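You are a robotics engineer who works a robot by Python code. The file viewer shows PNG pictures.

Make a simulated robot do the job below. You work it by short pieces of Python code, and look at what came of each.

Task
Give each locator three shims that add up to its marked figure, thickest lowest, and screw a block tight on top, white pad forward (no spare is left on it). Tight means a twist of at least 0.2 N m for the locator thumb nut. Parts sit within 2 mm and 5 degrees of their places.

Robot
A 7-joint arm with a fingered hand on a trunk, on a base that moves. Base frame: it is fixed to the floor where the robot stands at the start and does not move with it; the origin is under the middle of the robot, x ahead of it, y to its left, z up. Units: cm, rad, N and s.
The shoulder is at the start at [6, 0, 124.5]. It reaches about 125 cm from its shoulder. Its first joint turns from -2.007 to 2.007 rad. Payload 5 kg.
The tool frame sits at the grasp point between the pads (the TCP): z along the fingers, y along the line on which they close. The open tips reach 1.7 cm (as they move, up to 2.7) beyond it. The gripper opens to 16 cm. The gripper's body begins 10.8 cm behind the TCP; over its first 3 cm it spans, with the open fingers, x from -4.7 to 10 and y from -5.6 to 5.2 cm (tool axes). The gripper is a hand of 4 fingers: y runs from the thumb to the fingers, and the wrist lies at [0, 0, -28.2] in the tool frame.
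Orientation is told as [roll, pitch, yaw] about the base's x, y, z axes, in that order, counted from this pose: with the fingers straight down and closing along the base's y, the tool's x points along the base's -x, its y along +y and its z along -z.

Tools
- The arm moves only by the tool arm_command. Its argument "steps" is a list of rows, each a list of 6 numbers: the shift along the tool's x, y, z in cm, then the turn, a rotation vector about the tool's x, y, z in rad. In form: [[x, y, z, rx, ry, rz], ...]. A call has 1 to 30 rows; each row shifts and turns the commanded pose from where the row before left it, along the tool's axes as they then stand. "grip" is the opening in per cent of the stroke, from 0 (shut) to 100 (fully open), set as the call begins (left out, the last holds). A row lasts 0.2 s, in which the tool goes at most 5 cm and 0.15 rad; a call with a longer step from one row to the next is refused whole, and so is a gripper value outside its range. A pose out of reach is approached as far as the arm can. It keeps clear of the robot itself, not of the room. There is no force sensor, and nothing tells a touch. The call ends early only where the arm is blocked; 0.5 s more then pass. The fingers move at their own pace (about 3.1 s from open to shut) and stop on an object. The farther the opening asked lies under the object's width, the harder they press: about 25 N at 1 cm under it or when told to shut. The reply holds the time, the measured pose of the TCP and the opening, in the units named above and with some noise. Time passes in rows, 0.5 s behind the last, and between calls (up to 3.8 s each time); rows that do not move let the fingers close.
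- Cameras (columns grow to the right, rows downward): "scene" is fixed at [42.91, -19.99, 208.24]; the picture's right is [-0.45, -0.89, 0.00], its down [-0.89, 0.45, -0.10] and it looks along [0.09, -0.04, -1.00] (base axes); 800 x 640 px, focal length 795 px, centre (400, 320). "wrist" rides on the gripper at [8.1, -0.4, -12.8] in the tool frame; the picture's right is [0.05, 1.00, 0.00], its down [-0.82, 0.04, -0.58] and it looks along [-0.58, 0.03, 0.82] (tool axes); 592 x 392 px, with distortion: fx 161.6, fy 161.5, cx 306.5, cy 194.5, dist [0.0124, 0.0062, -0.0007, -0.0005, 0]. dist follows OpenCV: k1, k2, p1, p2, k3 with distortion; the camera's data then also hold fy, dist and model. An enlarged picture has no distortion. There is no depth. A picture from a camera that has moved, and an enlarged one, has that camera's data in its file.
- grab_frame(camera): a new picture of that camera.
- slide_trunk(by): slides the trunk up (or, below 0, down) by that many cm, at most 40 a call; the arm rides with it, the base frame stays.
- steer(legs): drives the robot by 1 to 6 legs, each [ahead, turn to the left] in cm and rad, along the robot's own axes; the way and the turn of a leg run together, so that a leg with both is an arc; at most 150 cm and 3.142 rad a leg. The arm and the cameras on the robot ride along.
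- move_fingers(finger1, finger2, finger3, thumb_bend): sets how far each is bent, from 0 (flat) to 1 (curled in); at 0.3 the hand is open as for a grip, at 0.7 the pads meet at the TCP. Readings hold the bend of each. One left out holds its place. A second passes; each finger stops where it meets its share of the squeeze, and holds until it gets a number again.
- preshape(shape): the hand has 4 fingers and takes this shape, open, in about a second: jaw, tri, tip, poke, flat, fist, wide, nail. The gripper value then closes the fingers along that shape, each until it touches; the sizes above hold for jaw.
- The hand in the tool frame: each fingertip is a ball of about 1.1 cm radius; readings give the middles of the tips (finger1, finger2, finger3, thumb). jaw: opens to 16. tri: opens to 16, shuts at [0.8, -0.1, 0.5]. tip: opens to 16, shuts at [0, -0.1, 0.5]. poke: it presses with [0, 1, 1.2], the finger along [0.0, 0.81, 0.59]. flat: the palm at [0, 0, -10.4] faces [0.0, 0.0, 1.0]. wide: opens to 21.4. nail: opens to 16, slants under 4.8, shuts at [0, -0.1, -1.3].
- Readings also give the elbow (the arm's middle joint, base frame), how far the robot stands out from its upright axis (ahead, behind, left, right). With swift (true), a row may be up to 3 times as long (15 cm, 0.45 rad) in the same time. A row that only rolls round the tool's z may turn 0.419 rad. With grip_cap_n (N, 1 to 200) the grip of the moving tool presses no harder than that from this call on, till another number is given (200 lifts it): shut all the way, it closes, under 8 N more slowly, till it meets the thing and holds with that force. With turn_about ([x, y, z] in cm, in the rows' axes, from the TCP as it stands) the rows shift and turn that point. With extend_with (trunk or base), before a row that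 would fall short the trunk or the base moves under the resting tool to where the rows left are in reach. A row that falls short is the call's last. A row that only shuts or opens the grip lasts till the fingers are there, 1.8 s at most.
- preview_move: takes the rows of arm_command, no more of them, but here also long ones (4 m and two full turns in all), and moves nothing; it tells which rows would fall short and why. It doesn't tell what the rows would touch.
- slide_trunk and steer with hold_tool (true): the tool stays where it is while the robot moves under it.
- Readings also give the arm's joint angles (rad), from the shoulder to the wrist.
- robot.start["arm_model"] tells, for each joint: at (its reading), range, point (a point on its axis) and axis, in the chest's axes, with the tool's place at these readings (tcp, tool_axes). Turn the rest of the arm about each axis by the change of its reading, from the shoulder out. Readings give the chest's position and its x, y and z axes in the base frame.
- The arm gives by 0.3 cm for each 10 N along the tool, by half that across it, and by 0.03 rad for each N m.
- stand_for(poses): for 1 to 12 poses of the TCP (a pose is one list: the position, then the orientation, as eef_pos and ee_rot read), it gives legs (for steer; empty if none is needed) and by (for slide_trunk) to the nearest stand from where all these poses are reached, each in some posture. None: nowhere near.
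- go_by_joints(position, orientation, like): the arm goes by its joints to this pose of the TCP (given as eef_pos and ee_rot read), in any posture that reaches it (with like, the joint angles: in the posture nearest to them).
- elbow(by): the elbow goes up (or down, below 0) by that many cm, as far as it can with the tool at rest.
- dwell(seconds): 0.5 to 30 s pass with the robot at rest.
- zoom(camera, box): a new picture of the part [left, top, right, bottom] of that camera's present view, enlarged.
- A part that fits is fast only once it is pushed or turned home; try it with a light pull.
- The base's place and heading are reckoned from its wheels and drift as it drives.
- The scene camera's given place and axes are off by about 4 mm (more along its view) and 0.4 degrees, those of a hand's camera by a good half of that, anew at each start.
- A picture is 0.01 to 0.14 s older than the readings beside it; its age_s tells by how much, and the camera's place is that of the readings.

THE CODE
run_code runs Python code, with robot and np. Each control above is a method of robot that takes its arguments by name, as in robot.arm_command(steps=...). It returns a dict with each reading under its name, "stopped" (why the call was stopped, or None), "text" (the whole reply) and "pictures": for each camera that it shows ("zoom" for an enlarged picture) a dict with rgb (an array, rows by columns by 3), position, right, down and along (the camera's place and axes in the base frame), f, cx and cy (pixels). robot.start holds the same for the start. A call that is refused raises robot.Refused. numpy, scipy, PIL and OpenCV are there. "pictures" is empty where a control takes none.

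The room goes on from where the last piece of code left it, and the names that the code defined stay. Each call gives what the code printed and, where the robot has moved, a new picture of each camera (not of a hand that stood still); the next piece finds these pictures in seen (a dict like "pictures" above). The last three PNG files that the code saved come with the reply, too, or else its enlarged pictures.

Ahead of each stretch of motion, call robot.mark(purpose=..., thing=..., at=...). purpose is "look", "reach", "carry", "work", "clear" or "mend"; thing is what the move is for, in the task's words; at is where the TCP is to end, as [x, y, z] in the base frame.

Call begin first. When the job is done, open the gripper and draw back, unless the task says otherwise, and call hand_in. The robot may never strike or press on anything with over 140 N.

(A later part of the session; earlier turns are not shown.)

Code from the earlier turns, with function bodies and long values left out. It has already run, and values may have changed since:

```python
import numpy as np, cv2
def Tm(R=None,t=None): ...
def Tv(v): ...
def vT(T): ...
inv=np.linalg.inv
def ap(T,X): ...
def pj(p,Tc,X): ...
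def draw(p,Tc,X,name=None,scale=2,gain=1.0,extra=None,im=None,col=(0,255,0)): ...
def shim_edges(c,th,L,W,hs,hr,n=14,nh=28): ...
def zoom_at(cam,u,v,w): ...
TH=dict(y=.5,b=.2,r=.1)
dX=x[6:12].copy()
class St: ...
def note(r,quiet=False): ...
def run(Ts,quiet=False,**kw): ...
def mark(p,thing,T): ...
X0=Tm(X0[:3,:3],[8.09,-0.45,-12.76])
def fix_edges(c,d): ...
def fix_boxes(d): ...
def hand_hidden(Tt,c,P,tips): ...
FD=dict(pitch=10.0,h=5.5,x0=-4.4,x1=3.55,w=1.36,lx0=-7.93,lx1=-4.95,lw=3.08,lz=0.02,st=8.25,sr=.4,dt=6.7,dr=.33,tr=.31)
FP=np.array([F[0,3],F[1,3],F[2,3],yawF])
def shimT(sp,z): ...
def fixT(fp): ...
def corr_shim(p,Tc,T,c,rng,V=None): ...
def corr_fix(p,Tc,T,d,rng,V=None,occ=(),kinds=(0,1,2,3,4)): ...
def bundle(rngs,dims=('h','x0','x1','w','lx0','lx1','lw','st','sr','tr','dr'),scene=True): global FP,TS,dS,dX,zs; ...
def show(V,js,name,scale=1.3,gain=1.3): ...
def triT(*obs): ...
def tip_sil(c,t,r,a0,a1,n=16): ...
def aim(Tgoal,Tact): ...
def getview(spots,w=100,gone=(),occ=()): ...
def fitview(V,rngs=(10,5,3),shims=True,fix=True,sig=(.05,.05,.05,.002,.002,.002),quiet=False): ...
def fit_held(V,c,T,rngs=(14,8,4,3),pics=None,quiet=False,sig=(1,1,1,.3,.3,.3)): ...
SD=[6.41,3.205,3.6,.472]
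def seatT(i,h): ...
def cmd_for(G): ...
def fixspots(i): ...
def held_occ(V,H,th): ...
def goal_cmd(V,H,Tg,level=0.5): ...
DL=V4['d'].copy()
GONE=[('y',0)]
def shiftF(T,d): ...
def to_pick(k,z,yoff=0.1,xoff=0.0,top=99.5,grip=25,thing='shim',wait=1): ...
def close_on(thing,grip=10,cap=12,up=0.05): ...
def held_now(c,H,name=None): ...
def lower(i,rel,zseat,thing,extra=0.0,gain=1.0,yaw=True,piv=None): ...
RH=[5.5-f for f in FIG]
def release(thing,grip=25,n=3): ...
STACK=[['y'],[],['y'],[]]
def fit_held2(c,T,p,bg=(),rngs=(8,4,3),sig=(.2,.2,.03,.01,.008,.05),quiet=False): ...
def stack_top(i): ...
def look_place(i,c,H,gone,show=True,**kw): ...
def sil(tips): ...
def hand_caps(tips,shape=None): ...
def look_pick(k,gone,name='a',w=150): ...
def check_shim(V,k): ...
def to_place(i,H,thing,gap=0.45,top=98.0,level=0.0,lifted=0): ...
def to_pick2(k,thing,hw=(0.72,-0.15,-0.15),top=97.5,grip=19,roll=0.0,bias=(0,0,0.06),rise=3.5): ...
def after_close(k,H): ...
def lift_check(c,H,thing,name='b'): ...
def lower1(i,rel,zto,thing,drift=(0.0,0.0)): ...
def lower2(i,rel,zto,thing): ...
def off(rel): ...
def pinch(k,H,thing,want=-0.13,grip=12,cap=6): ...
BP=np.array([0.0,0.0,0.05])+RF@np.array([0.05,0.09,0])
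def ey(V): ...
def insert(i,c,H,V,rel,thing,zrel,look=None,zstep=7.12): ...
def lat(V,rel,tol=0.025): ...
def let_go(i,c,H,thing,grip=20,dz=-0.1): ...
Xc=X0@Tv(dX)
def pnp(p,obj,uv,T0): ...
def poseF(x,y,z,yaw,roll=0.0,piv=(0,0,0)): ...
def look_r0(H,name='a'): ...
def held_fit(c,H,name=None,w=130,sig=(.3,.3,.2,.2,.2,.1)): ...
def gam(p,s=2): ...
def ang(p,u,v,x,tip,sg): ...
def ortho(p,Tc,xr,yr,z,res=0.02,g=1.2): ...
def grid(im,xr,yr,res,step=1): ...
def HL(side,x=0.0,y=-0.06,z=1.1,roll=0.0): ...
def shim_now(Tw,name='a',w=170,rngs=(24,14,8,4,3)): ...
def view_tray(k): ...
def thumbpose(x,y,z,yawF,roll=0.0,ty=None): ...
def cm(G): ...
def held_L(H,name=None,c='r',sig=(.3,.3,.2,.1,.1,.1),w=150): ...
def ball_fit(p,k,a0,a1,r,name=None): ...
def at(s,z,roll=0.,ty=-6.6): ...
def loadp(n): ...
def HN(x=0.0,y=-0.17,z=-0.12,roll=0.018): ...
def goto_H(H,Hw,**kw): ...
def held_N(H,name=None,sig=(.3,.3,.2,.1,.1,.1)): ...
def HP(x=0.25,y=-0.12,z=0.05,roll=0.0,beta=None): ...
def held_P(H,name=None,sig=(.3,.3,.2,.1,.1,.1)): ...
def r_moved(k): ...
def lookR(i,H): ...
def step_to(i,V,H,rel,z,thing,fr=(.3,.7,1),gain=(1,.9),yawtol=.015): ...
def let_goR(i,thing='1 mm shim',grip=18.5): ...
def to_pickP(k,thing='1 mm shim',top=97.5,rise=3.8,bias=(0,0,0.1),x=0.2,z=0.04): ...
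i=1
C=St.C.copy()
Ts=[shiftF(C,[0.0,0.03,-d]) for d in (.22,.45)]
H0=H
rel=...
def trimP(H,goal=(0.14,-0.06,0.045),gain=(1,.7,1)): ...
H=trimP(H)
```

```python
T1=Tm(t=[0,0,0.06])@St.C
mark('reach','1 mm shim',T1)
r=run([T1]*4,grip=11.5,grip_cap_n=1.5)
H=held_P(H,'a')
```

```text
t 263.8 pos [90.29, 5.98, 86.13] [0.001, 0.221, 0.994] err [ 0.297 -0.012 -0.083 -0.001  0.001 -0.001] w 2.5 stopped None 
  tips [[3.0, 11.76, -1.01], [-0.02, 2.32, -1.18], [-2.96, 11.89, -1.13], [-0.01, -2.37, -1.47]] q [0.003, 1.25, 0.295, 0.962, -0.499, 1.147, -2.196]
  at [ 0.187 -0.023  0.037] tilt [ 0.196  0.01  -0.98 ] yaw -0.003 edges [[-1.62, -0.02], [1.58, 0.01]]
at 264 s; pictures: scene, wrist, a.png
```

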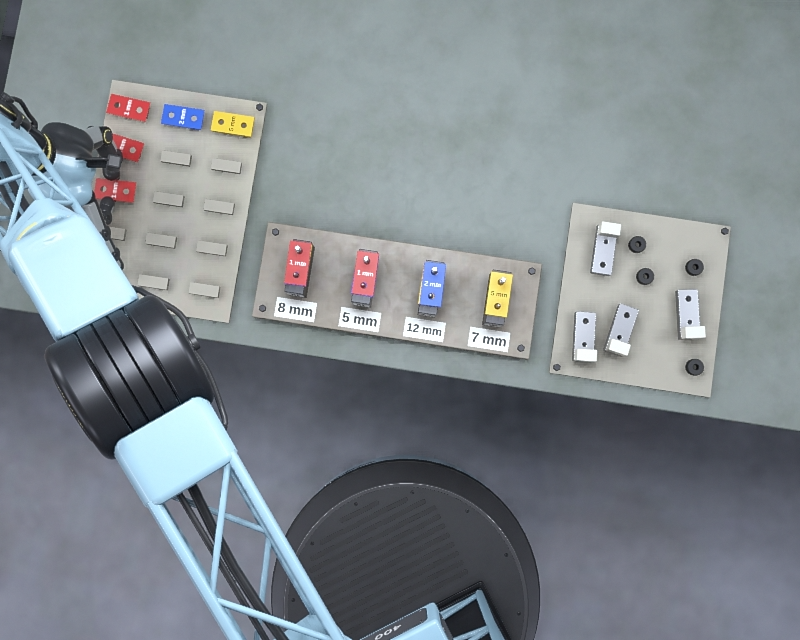

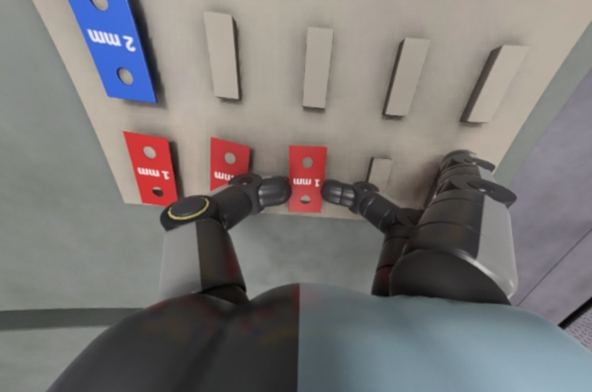

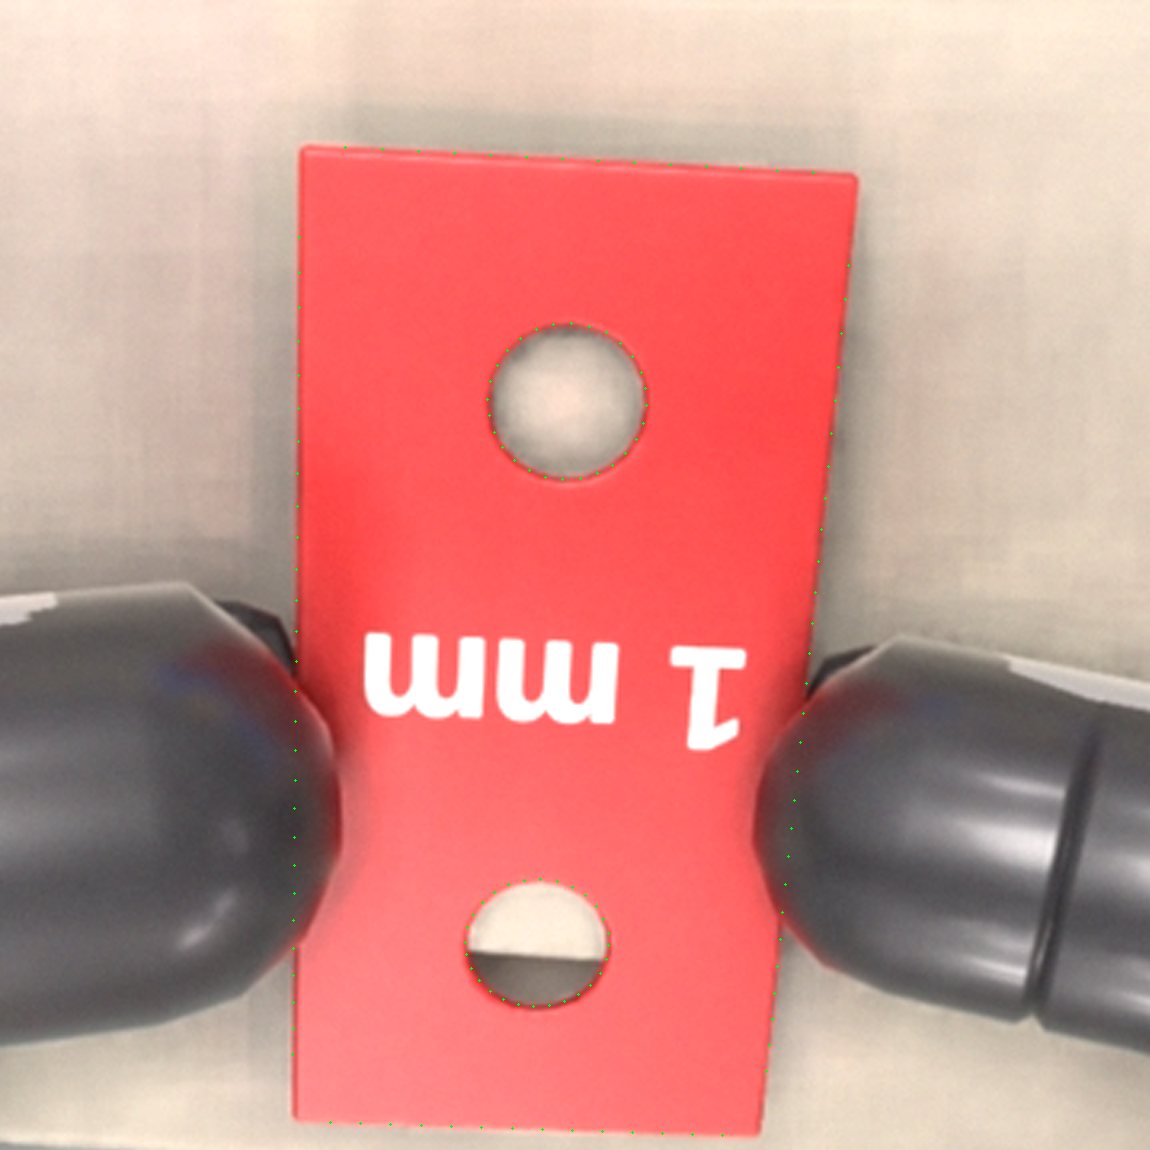

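```python
r=robot.move_fingers(finger1=0,finger3=0);note(r)
C=St.C.copy()
Ts=[Tm(t=[0,0,d])@C for d in (.18,.4)]
mark('carry','1 mm shim',Ts[-1]);run(Ts)
H0=H;H=held_P(H);e=vT(inv(H0)@H);print(e)
if np.abs(e[:3]).max()<.08 and np.abs(e[3:]).max()<.06:
    GONE.append(('r',2));i=3;BIAS=BP
    to_place(i,H,'1 mm shim',gap=0.45,level=1.0,lifted=0.4)
    V,H,rel=lookR(i,H)
```

```text
t 264.7 pos [90.3, 5.96, 86.11] [-0.003, 0.22, 0.991] err [ 0.304 -0.031 -0.061  0.003  0.     0.002] w 13.4 stopped None 
  tips [[2.97, 12.09, -1.19], [-0.02, 2.32, -1.18], [-3.02, 12.35, -1.4], [-0.01, -2.37, -1.47]] q [0.003, 1.25, 0.295, 0.963, -0.499, 1.145, -2.194]
t 265.5 pos [90.41, 6.11, 86.67] [-0.003, 0.22, 0.991] err [ 0.157 -0.042 -0.258  0.003  0.     0.002] w 13.4 stopped None 
  tips [[3.03, 12.11, -1.29], [-0.02, 2.32, -1.18], [-3.02, 12.35, -1.4], [-0.01, -2.37, -1.47]] q [0.003, 1.243, 0.295, 0.969, -0.499, 1.147, -2.194]
  at [ 0.187 -0.023  0.04 ] tilt [ 0.197  0.01  -0.98 ] yaw -0.003 edges [[-1.62, -0.01], [1.58, 0.02]]
[-0.001 -0.    -0.003  0.    -0.001  0.   ]
rows 24
t 270.7 pos [48.54, -39.34, 95.27] [0.007, 0.198, -0.616] err [ 0.263 -0.18  -0.154  0.002 -0.     0.002] w 13.4 stopped None 
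  tips [[3.03, 12.11, -1.29], [-0.02, 2.32, -1.18], [-3.02, 12.35, -1.4], [-0.01, -2.37, -1.47]] q [0.738, 0.703, 0.002, 1.881, -0.028, 0.756, -1.67]
view n 247 med 0.24 d [0.033 0.045 0.046 0.002 0.002 0.002] act [ 48.706 -39.246  95.171] [ 0.006  0.202 -0.617]
held n 67 med 0.12 pos [ 0.129 -0.022  0.053] rot [ 0.008 -0.155  0.002]
in fixture [-0.143 -0.098  8.769 -0.003  0.047 -0.   ] stud hole [-0.145 -0.099  0.394] seat 5.3
at 271 s; pictures: scene, wrist, a.png
```

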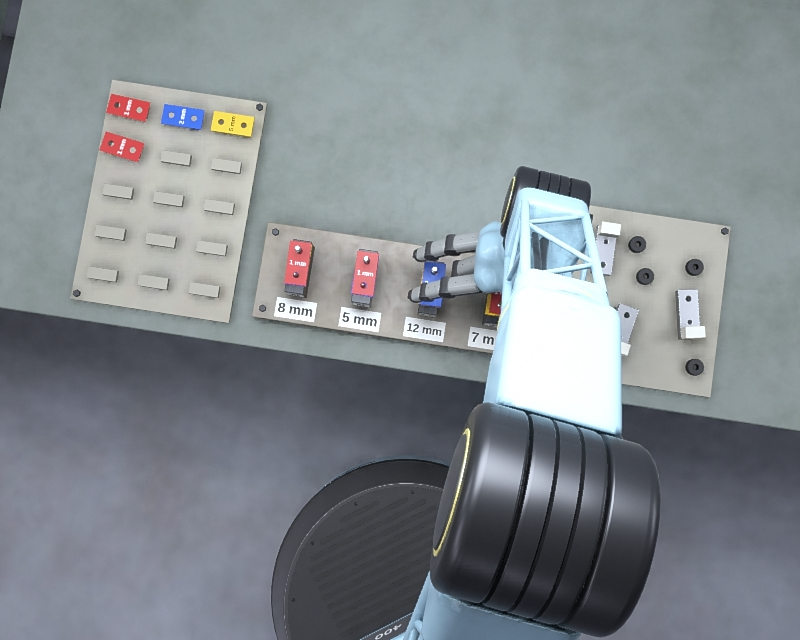

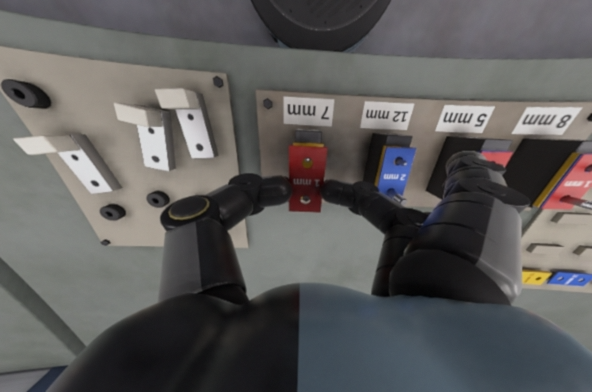

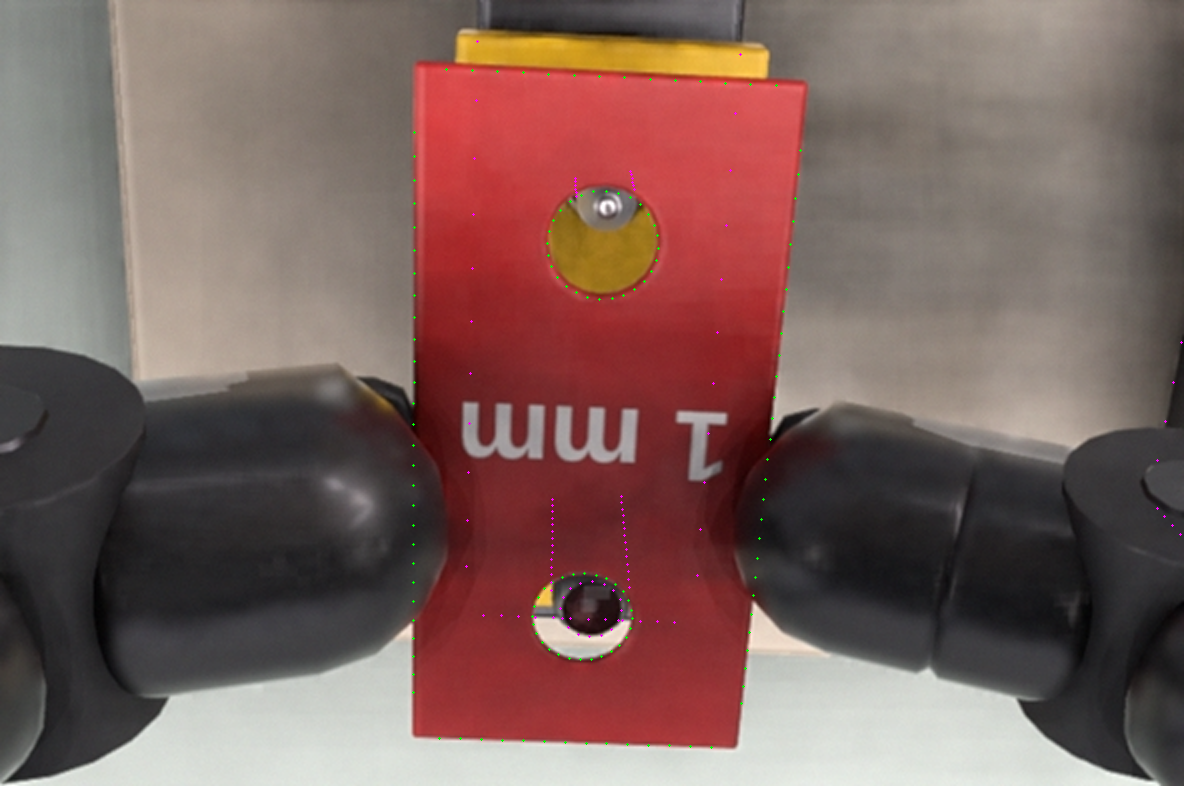

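```python
p=zoom_at('wrist',306,178,116)
Hb=H0.copy()
H2=fit_held2('r',Hb,p,rngs=(6,4,3),sig=(.2,.2,.05,.02,.03,.05))
im=draw(p,Xc,ap(H2,shim_edges(ap(inv(H2),X0[:3,3]),.1,*SD)[0]),None,2,1.5)
draw(p,V['Tc'],ap(fixT(FP),fix_edges(ap(inv(fixT(FP)),V['Tc'][:3,3]),FD)[0]),'a',2,im=im,col=(255,0,255))
rel2=inv(seatT(i,0))@V['A']@H2;print(vT(rel2),off(rel2))
```

```text
held n 120 med 0.28 pos [ 0.167 -0.024  0.04 ] rot [ 0.009 -0.168  0.004]
[-0.177 -0.1    8.79  -0.004  0.034 -0.002] [-0.178 -0.103  8.728]
at 271 s; pictures: a.png
```

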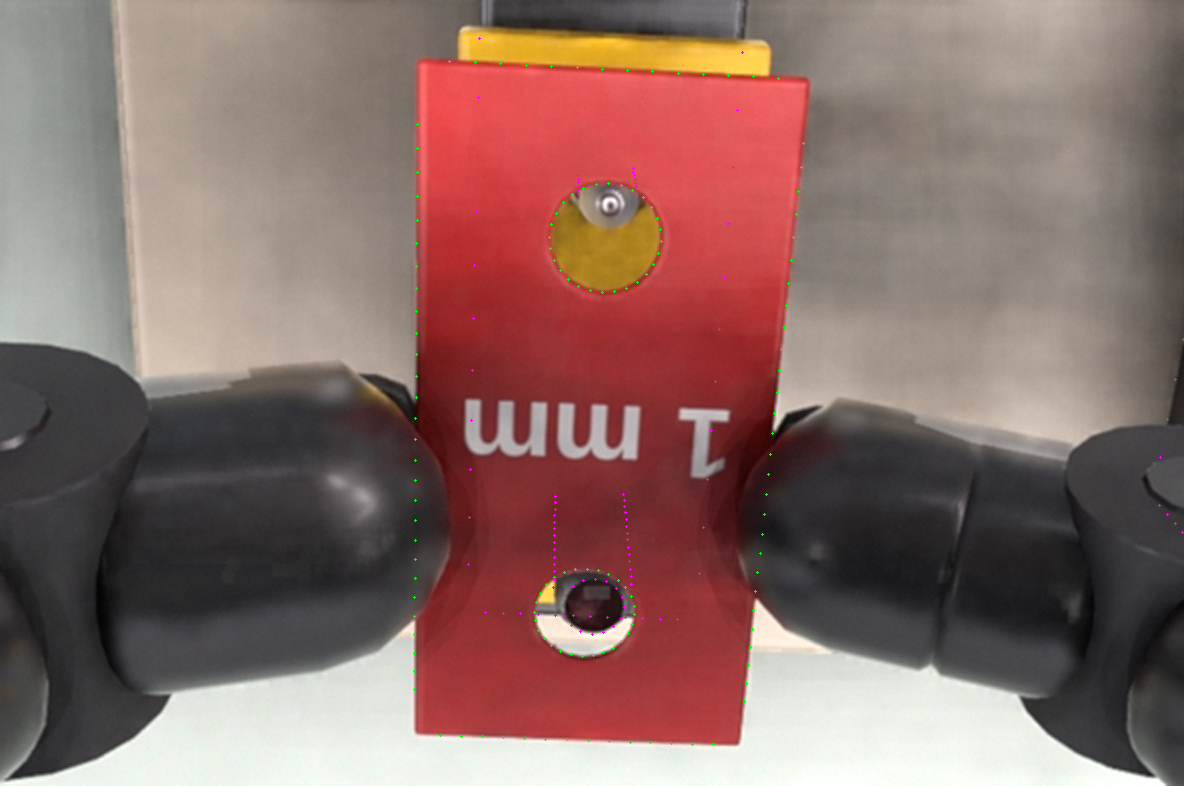

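```python
def look_place(i,c,H,gone,show=True,**kw):
    V=getview(fixspots(i)[1:],gone=gone);p=zoom_at('wrist',*pj(V['pw'],X0@Tv(dX),H[:3,3])[0]+[0,-4],116)
    V['pics'].append(p);V['d']=DL.copy()
    V['occ']=held_occ(V,H,TH[c])+[(seatT(j,0),(-3.2,-1.6,RH[j]),(3.2,1.6,stack_top(j))) for j in range(4) if STACK[j]]
    fitview(V,sig=(.2,.2,.2,.003,.003,.003),rngs=(14,7,4,3))
    bg=[(inv(V['A'])@seatT(i,0),(-3.2,-1.6,RH[i]),(3.2,1.6,stack_top(i)))] if c in STACK[i] else []
    H=fit_held2(c,H,p,bg,**kw)
    rel=inv(seatT(i,0))@V['A']@H;print('in fixture',vT(rel),'stud hole',ap(rel,[1.8,0,0])-[1.8,0,FD['st']],'seat',stack_top(i))
    if show:
        im=draw(p,X0@Tv(dX),ap(H,shim_edges(ap(inv(H),X0[:3,3]),TH[c],*SD)[0]),None,2,1.5)
        draw(p,V['Tc'],ap(fixT(FP),fix_edges(ap(inv(fixT(FP)),V['Tc'][:3,3]),FD)[0]),'a',2,im=im,col=(255,0,255))
    return V,H,rel
VB4={'A':V['A'].copy(),'Tc':V['Tc'].copy(),'pics':[zoom_at('wrist',u,v,100) for u,v in [(187,123),(145,135),(70,162),(135,205),(45,95),(215,85)]]}
H=H2;rel=rel2
V,H,rel=step_to(i,V,H,rel,8.38,'1 mm shim',fr=(.5,1),gain=(.9,1))
```

```text
view n 244 med 0.21 d [-0.032  0.207  0.227  0.002  0.001  0.001] act [ 48.953 -39.364  94.74 ] [ 0.004  0.203 -0.617]
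held n 118 med 0.24 pos [ 0.168 -0.024  0.038] rot [ 0.009 -0.168  0.004]
in fixture [ 0.092 -0.053  8.361 -0.005  0.036 -0.002] stud hole [ 0.091 -0.056  0.006] seat 5.3
   slip [-0.002  0.     0.002 -0.001 -0.    -0.   ]
at 271 s; pictures: scene, wrist, a.png
```

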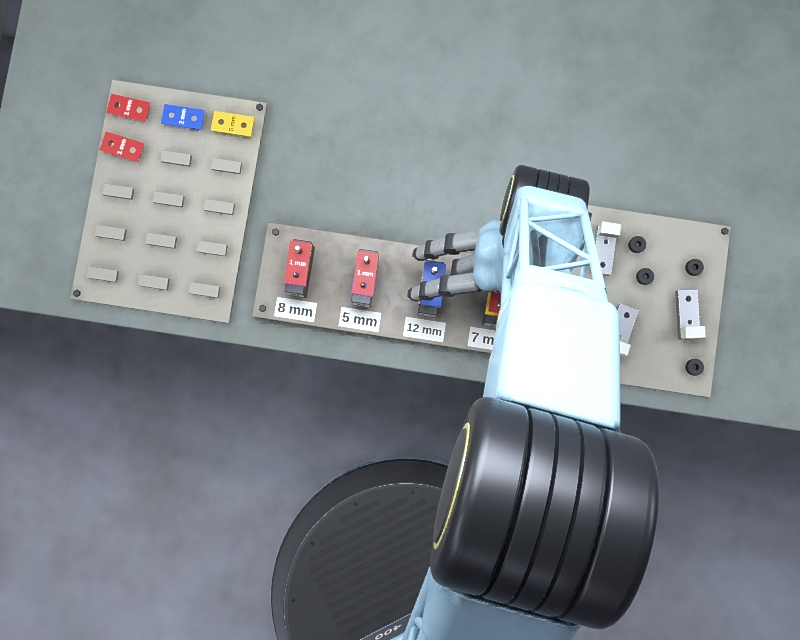

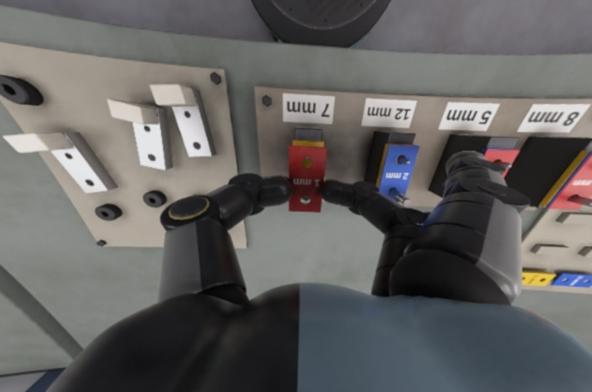

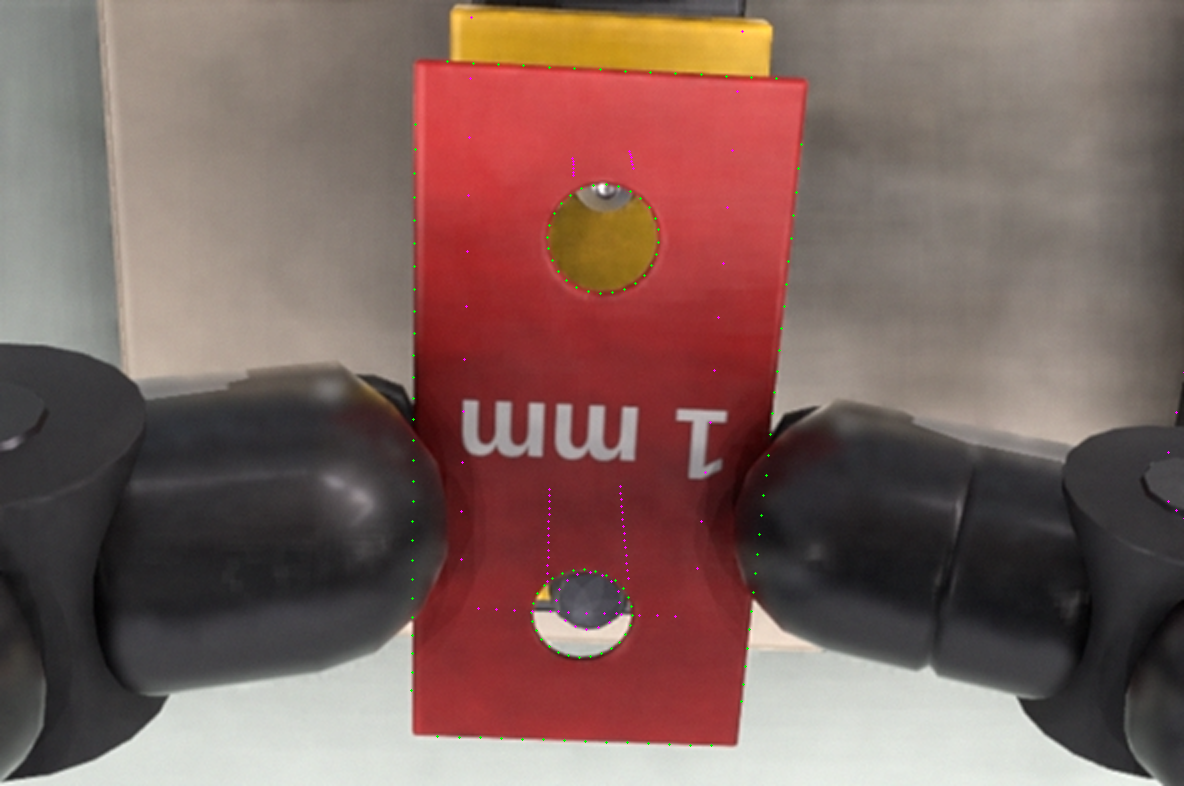

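```python
V,H,rel=step_to(i,V,H,rel,8.18,'1 mm shim',fr=(.3,1),gain=(.8,1))
```

```text
view n 233 med 0.17 d [ 0.071  0.08   0.193  0.003  0.003 -0.   ] act [ 48.964 -39.301  94.635] [ 0.005  0.201 -0.617]
held n 118 med 0.27 pos [ 0.17  -0.023  0.035] rot [ 0.011 -0.167  0.004]
in fixture [ 0.063  0.006  8.259 -0.007  0.034 -0.002] stud hole [ 0.062  0.003 -0.094] seat 5.3
   slip [-0.001  0.001  0.003 -0.002  0.001  0.001]
at 272 s; pictures: scene, wrist, a.png
```

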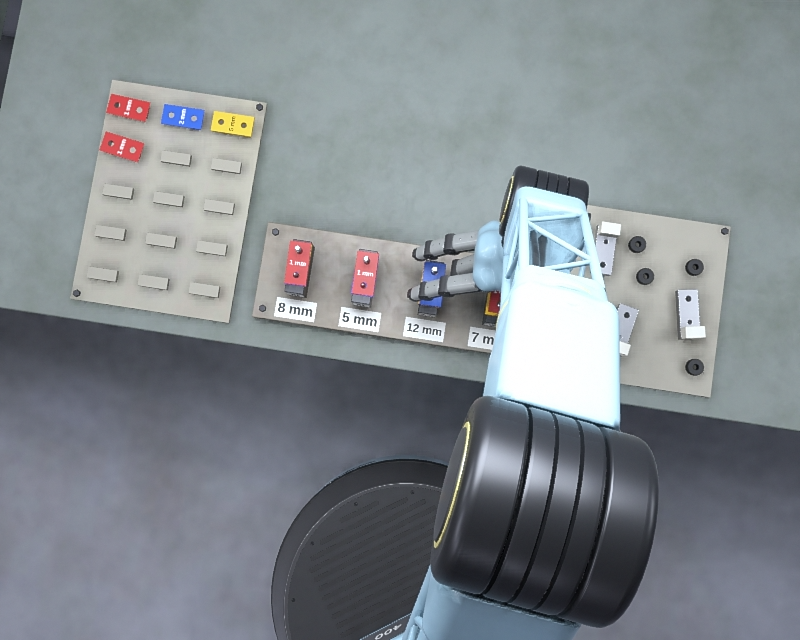

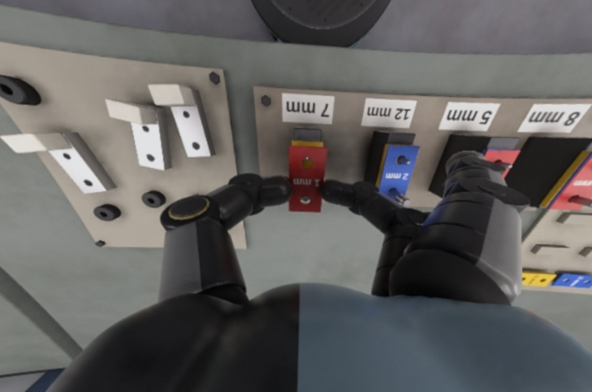

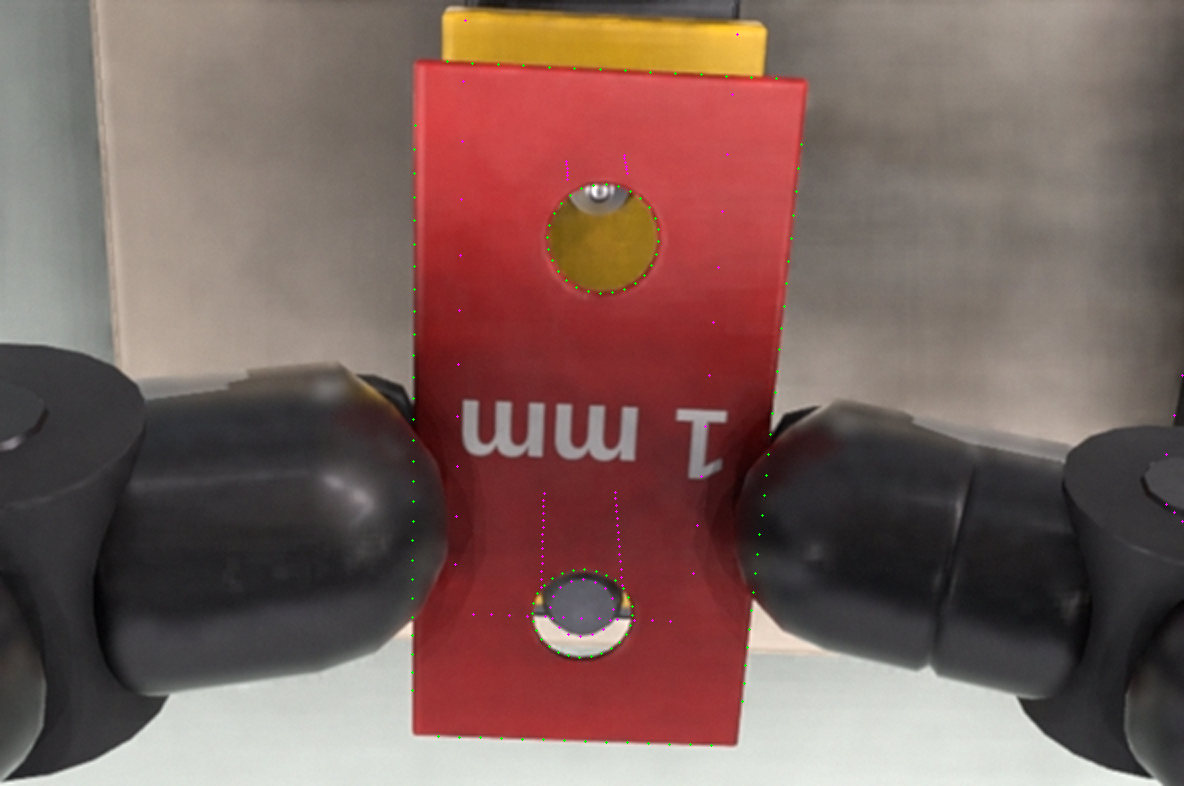

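```python
V,H,rel=step_to(i,V,H,rel,7.12,'1 mm shim',gain=(.8,.9))
```

```text
view n 226 med 0.12 d [0.002 0.082 0.088 0.001 0.001 0.   ] act [ 49.001 -39.223  93.509] [ 0.006  0.202 -0.617]
held n 105 med 0.28 pos [ 0.176 -0.025  0.022] rot [ 0.01  -0.2    0.008]
in fixture [ 0.045  0.088  7.147 -0.005  0.002 -0.006] stud hole [ 0.045  0.078 -1.147] seat 5.3
   slip [-0.003 -0.002  0.013  0.001 -0.033 -0.004]
at 273 s; pictures: scene, wrist, a.png
```

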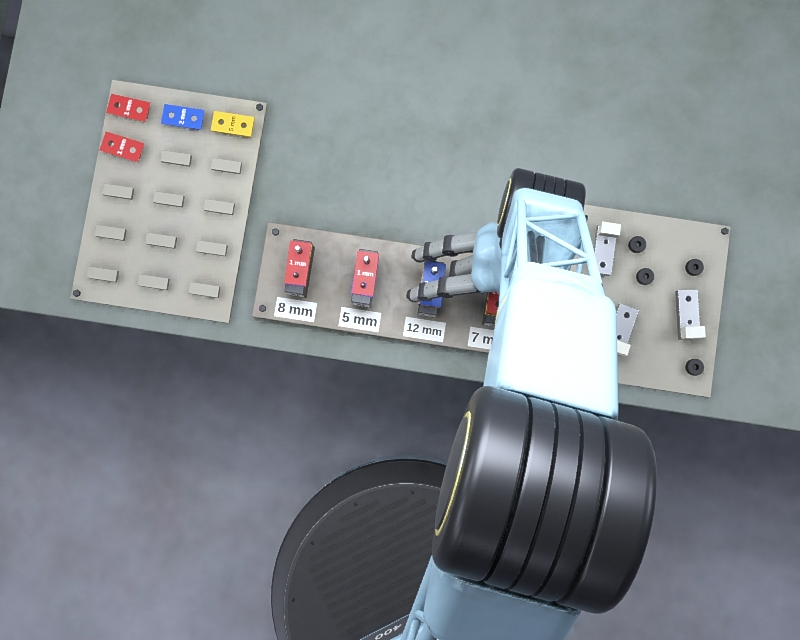

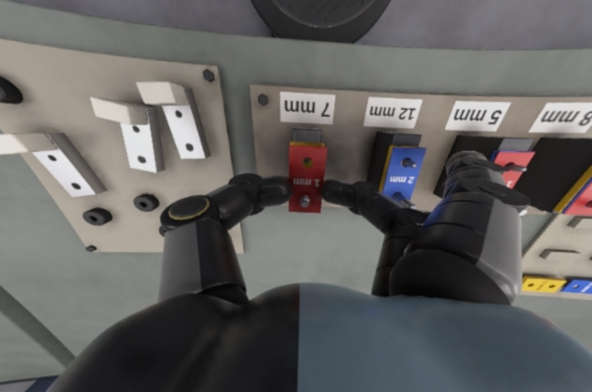

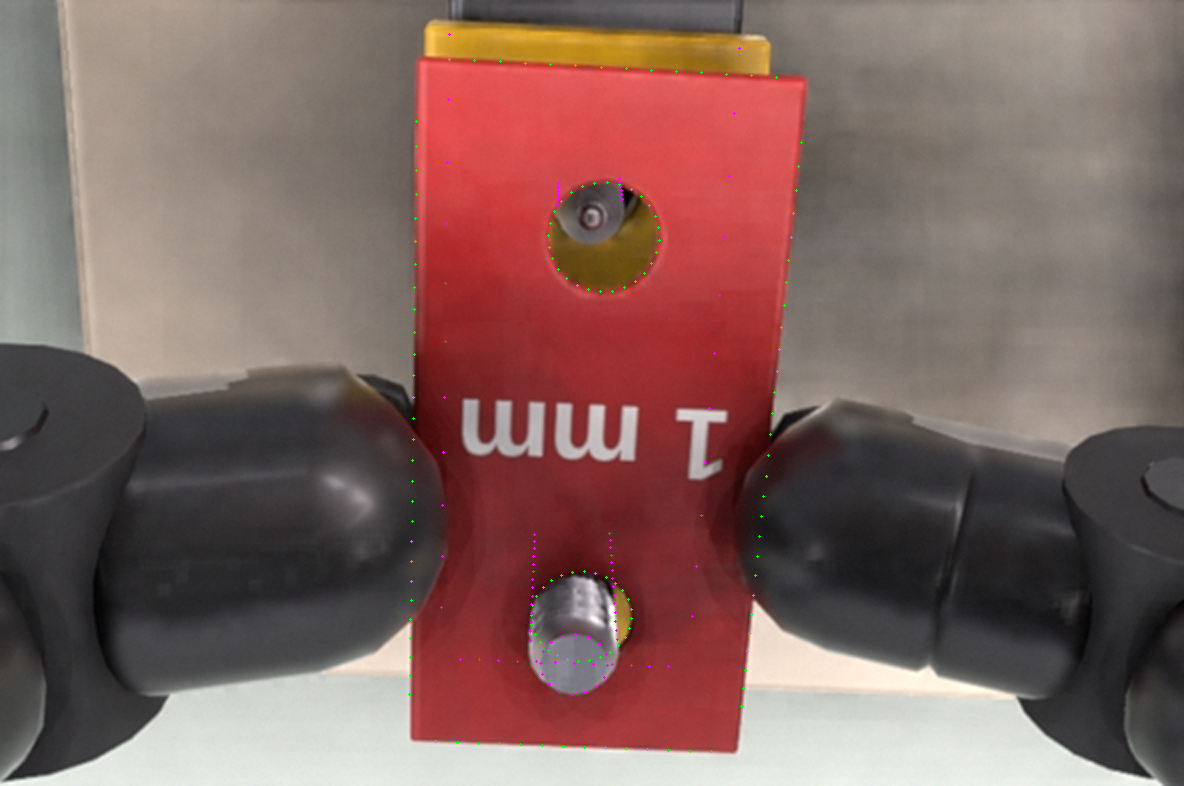

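```python
C=St.C.copy();L=7.143-6.62
Ts=[shiftF(C,[-0.04,-0.09,-L*s]) for s in (.15,.55,1)];mark('carry','1 mm shim',Ts[-1]);run(Ts,quiet=True)
H0=H;V,H,rel=lookR(i,H);print('   slip',vT(inv(H0)@H))
print(ap(inv(seatT(2,0))@V['A'],np.array(St.tips)).round(2))
```

```text
view n 238 med 0.16 d [0.181 0.061 0.065 0.001 0.001 0.   ] act [ 48.863 -39.301  93.007] [ 0.006  0.202 -0.616]
held n 107 med 0.33 pos [ 0.178 -0.023  0.023] rot [ 0.011 -0.196  0.007]
in fixture [-0.025 -0.054  6.644 -0.005  0.006 -0.004] stud hole [-0.025 -0.061 -1.657] seat 5.3
   slip [-0.003  0.002  0.    -0.     0.004  0.001]
[[ -2.57   2.06   8.58]
 [  0.41  -7.72   7.8 ]
 [  3.38   2.32   7.47]
 [  0.46 -12.41   8.05]]
at 274 s; pictures: scene, wrist, a.png
```

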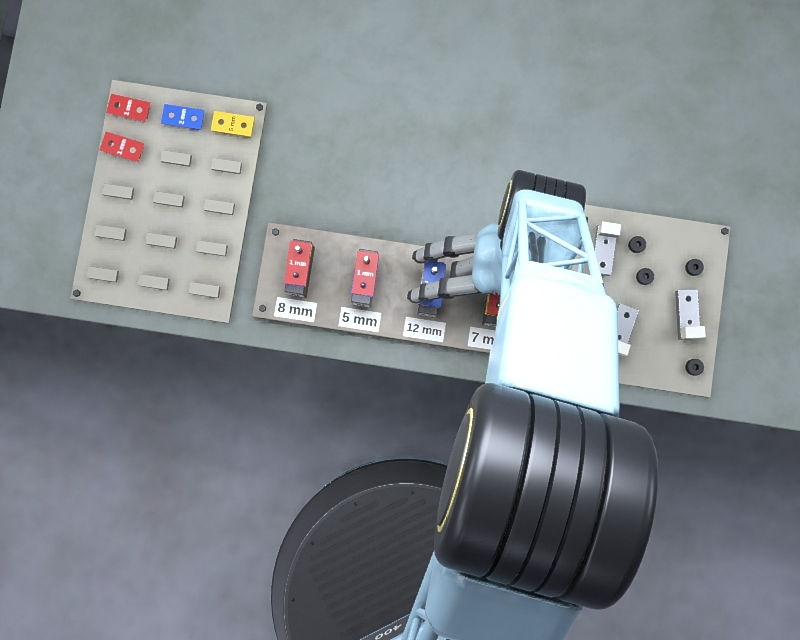

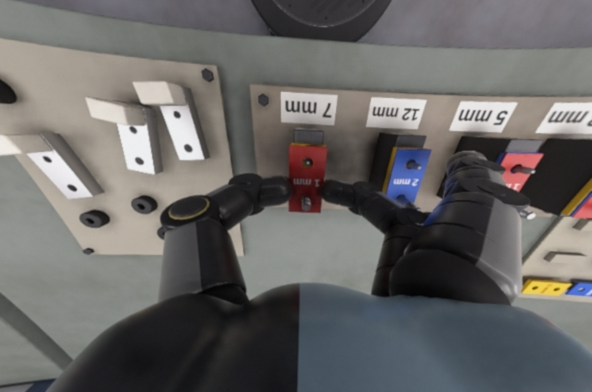

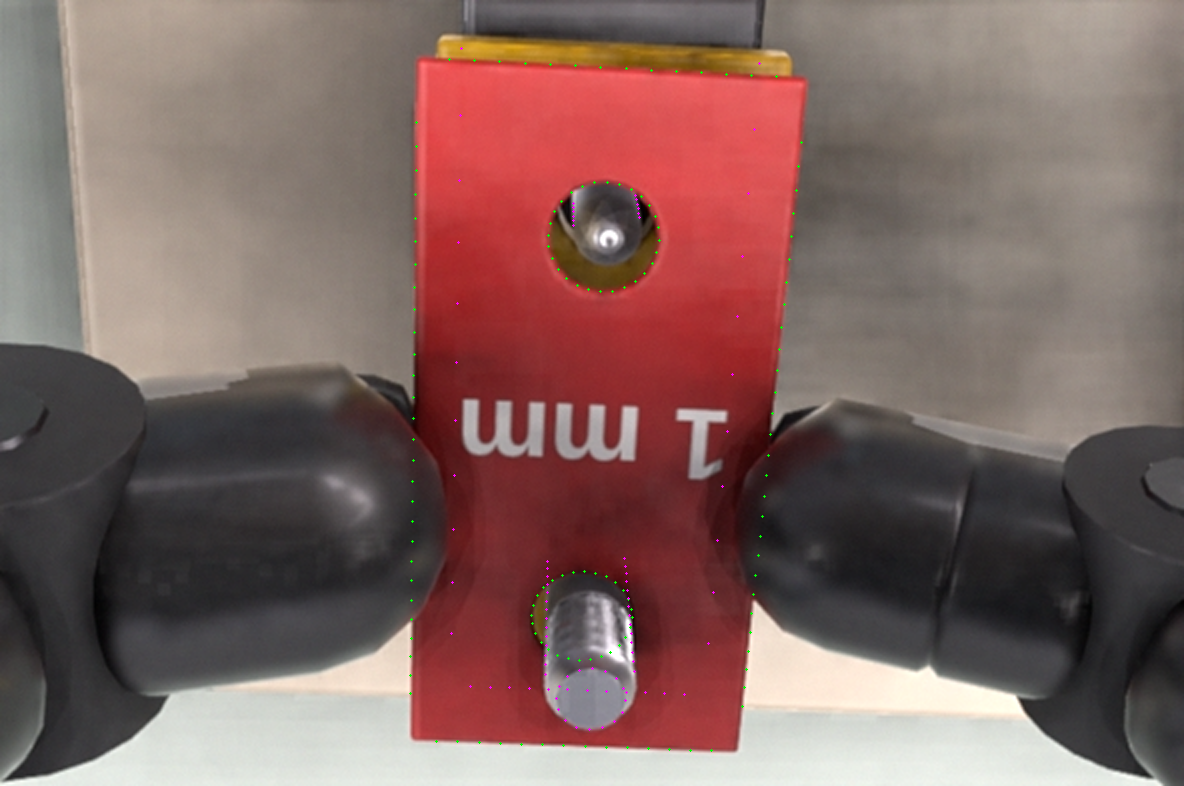

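```python
C=St.C.copy()
Ts=[shiftF(C,[0.01,0.035,-d]) for d in (.3,.65)];mark('carry','1 mm shim',Ts[-1]);run(Ts,quiet=True)
H0=H;V,H,rel=lookR(i,H);print('   slip',vT(inv(H0)@H))
VB5={'A':V['A'].copy(),'Tc':V['Tc'].copy(),'pics':[zoom_at('wrist',u,v,100) for u,v in [(175,120),(130,135),(55,165),(118,215),(200,85)]]}
if vT(rel)[2]<6.3 and abs(vT(rel)[4])<.15:
    rel=let_goR(i)
```

```text
view n 246 med 0.21 d [ 0.134 -0.052  0.063  0.001  0.001 -0.001] act [ 48.83  -39.232  92.346] [ 0.006  0.202 -0.617]
held n 111 med 0.25 pos [ 0.088 -0.024 -0.002] rot [ 0.013 -0.28   0.018]
in fixture [ 0.003 -0.016  5.989 -0.008 -0.077 -0.015] stud hole [-0.003 -0.043 -2.162] seat 5.3
   slip [ 0.094  0.     0.007 -0.003 -0.083 -0.011]
t 276.3 pos [48.84, -39.33, 92.42] [0.007, 0.198, -0.616] err [ 0.01  -0.088 -0.065  0.002 -0.     0.002] w 2.87 stopped None 
  tips [[2.99, 12.33, -1.24], [-0.01, 2.51, -1.2], [-3.03, 12.53, -1.52], [0.03, -2.75, -1.39]] q [0.738, 0.75, 0.003, 1.876, -0.03, 0.716, -1.665]
view n 233 med 0.17 d [ 0.129 -0.043  0.076  0.001  0.001 -0.001] act [ 48.845 -39.212  92.376] [ 0.006  0.202 -0.617]
held n 108 med 0.28 pos [ 0.    -0.034  0.591] rot [ 0.021 -0.184 -0.002]
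left at [-0.03   0.001  5.42  -0.015  0.018  0.005] seat 5.3
at 276 s; pictures: scene, wrist, a.png, c.png
```

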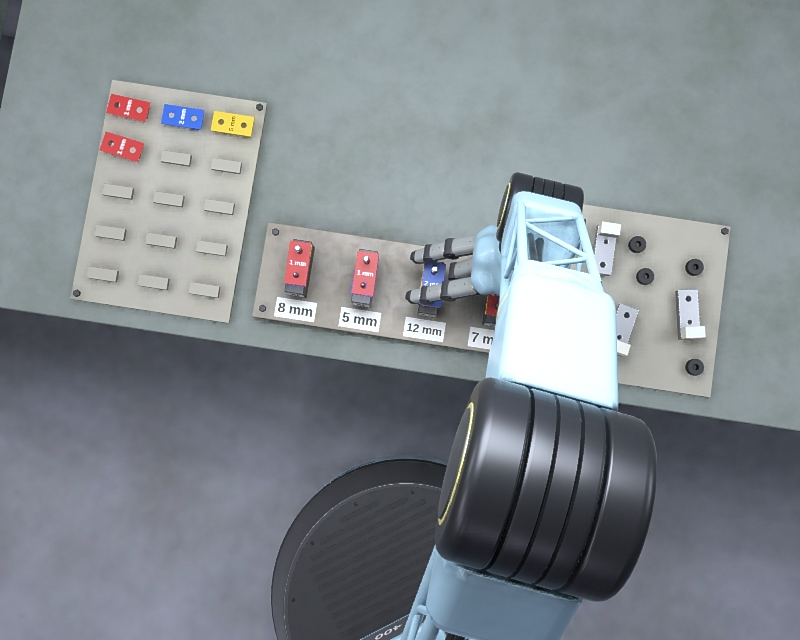

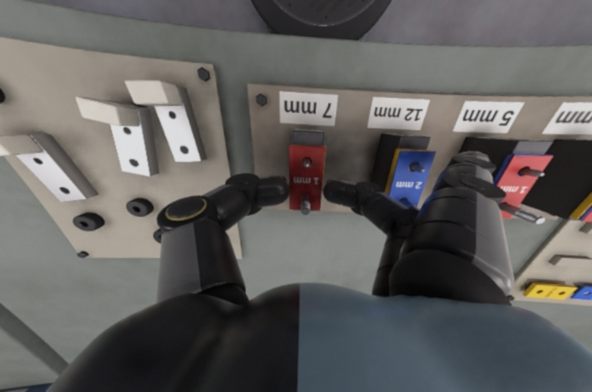

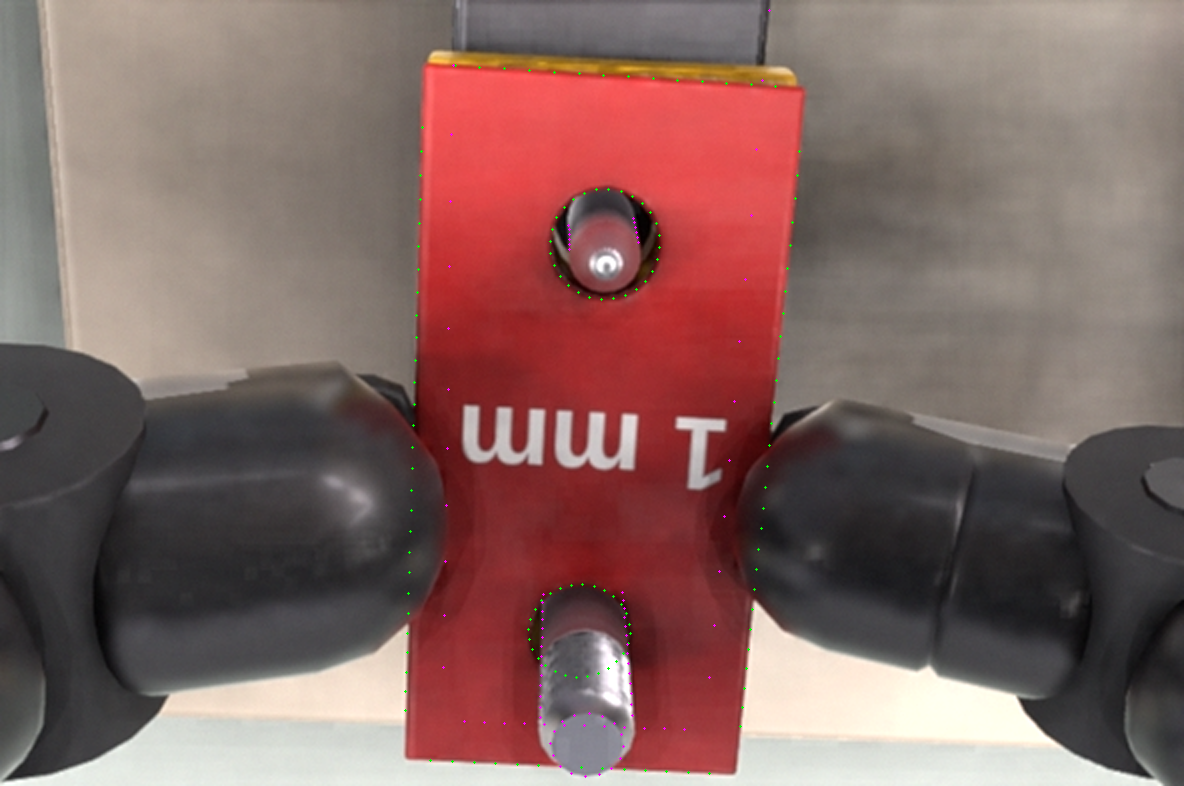

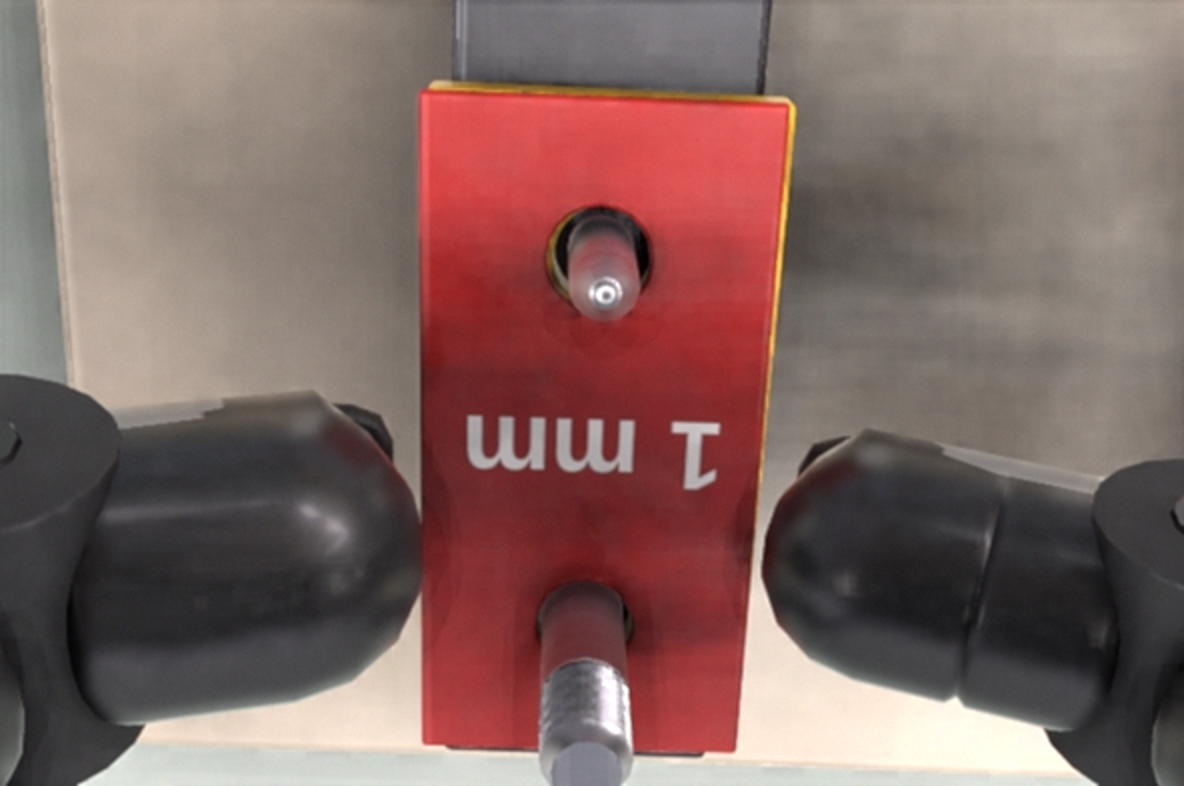

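```python
STACK[3].append('r');print(STACK)
H=to_pickP(('r',3),bias=(0,0,0.15))
r_moved(('r',4))
```

```text
[['y', 'b', 'r'], ['b', 'b', 'r'], ['y', 'y', 'b'], ['y', 'r']]
rows 23
t 281.2 pos [96.32, 2.13, 86.21] [-0.001, 0.218, 0.804] err [ 0.046 -0.102 -0.111  0.001 -0.002 -0.002] w 2.88 stopped None 
  tips [[2.99, 12.33, -1.24], [-0.01, 2.51, -1.2], [-3.03, 12.53, -1.52], [0.03, -2.75, -1.39]] q [-0.009, 1.454, 0.257, 0.494, -0.412, 1.382, -2.199]
  at [ 0.09  -0.009  0.059] tilt [ 0.227 -0.001 -0.974] yaw -0.001 edges [[-1.61, 0.04], [1.59, 0.04]]
('r', 4) moved [ 0.078 -0.081 -0.005  0.012 -0.003  0.002]
at 281 s; pictures: scene, wrist, a.png
```

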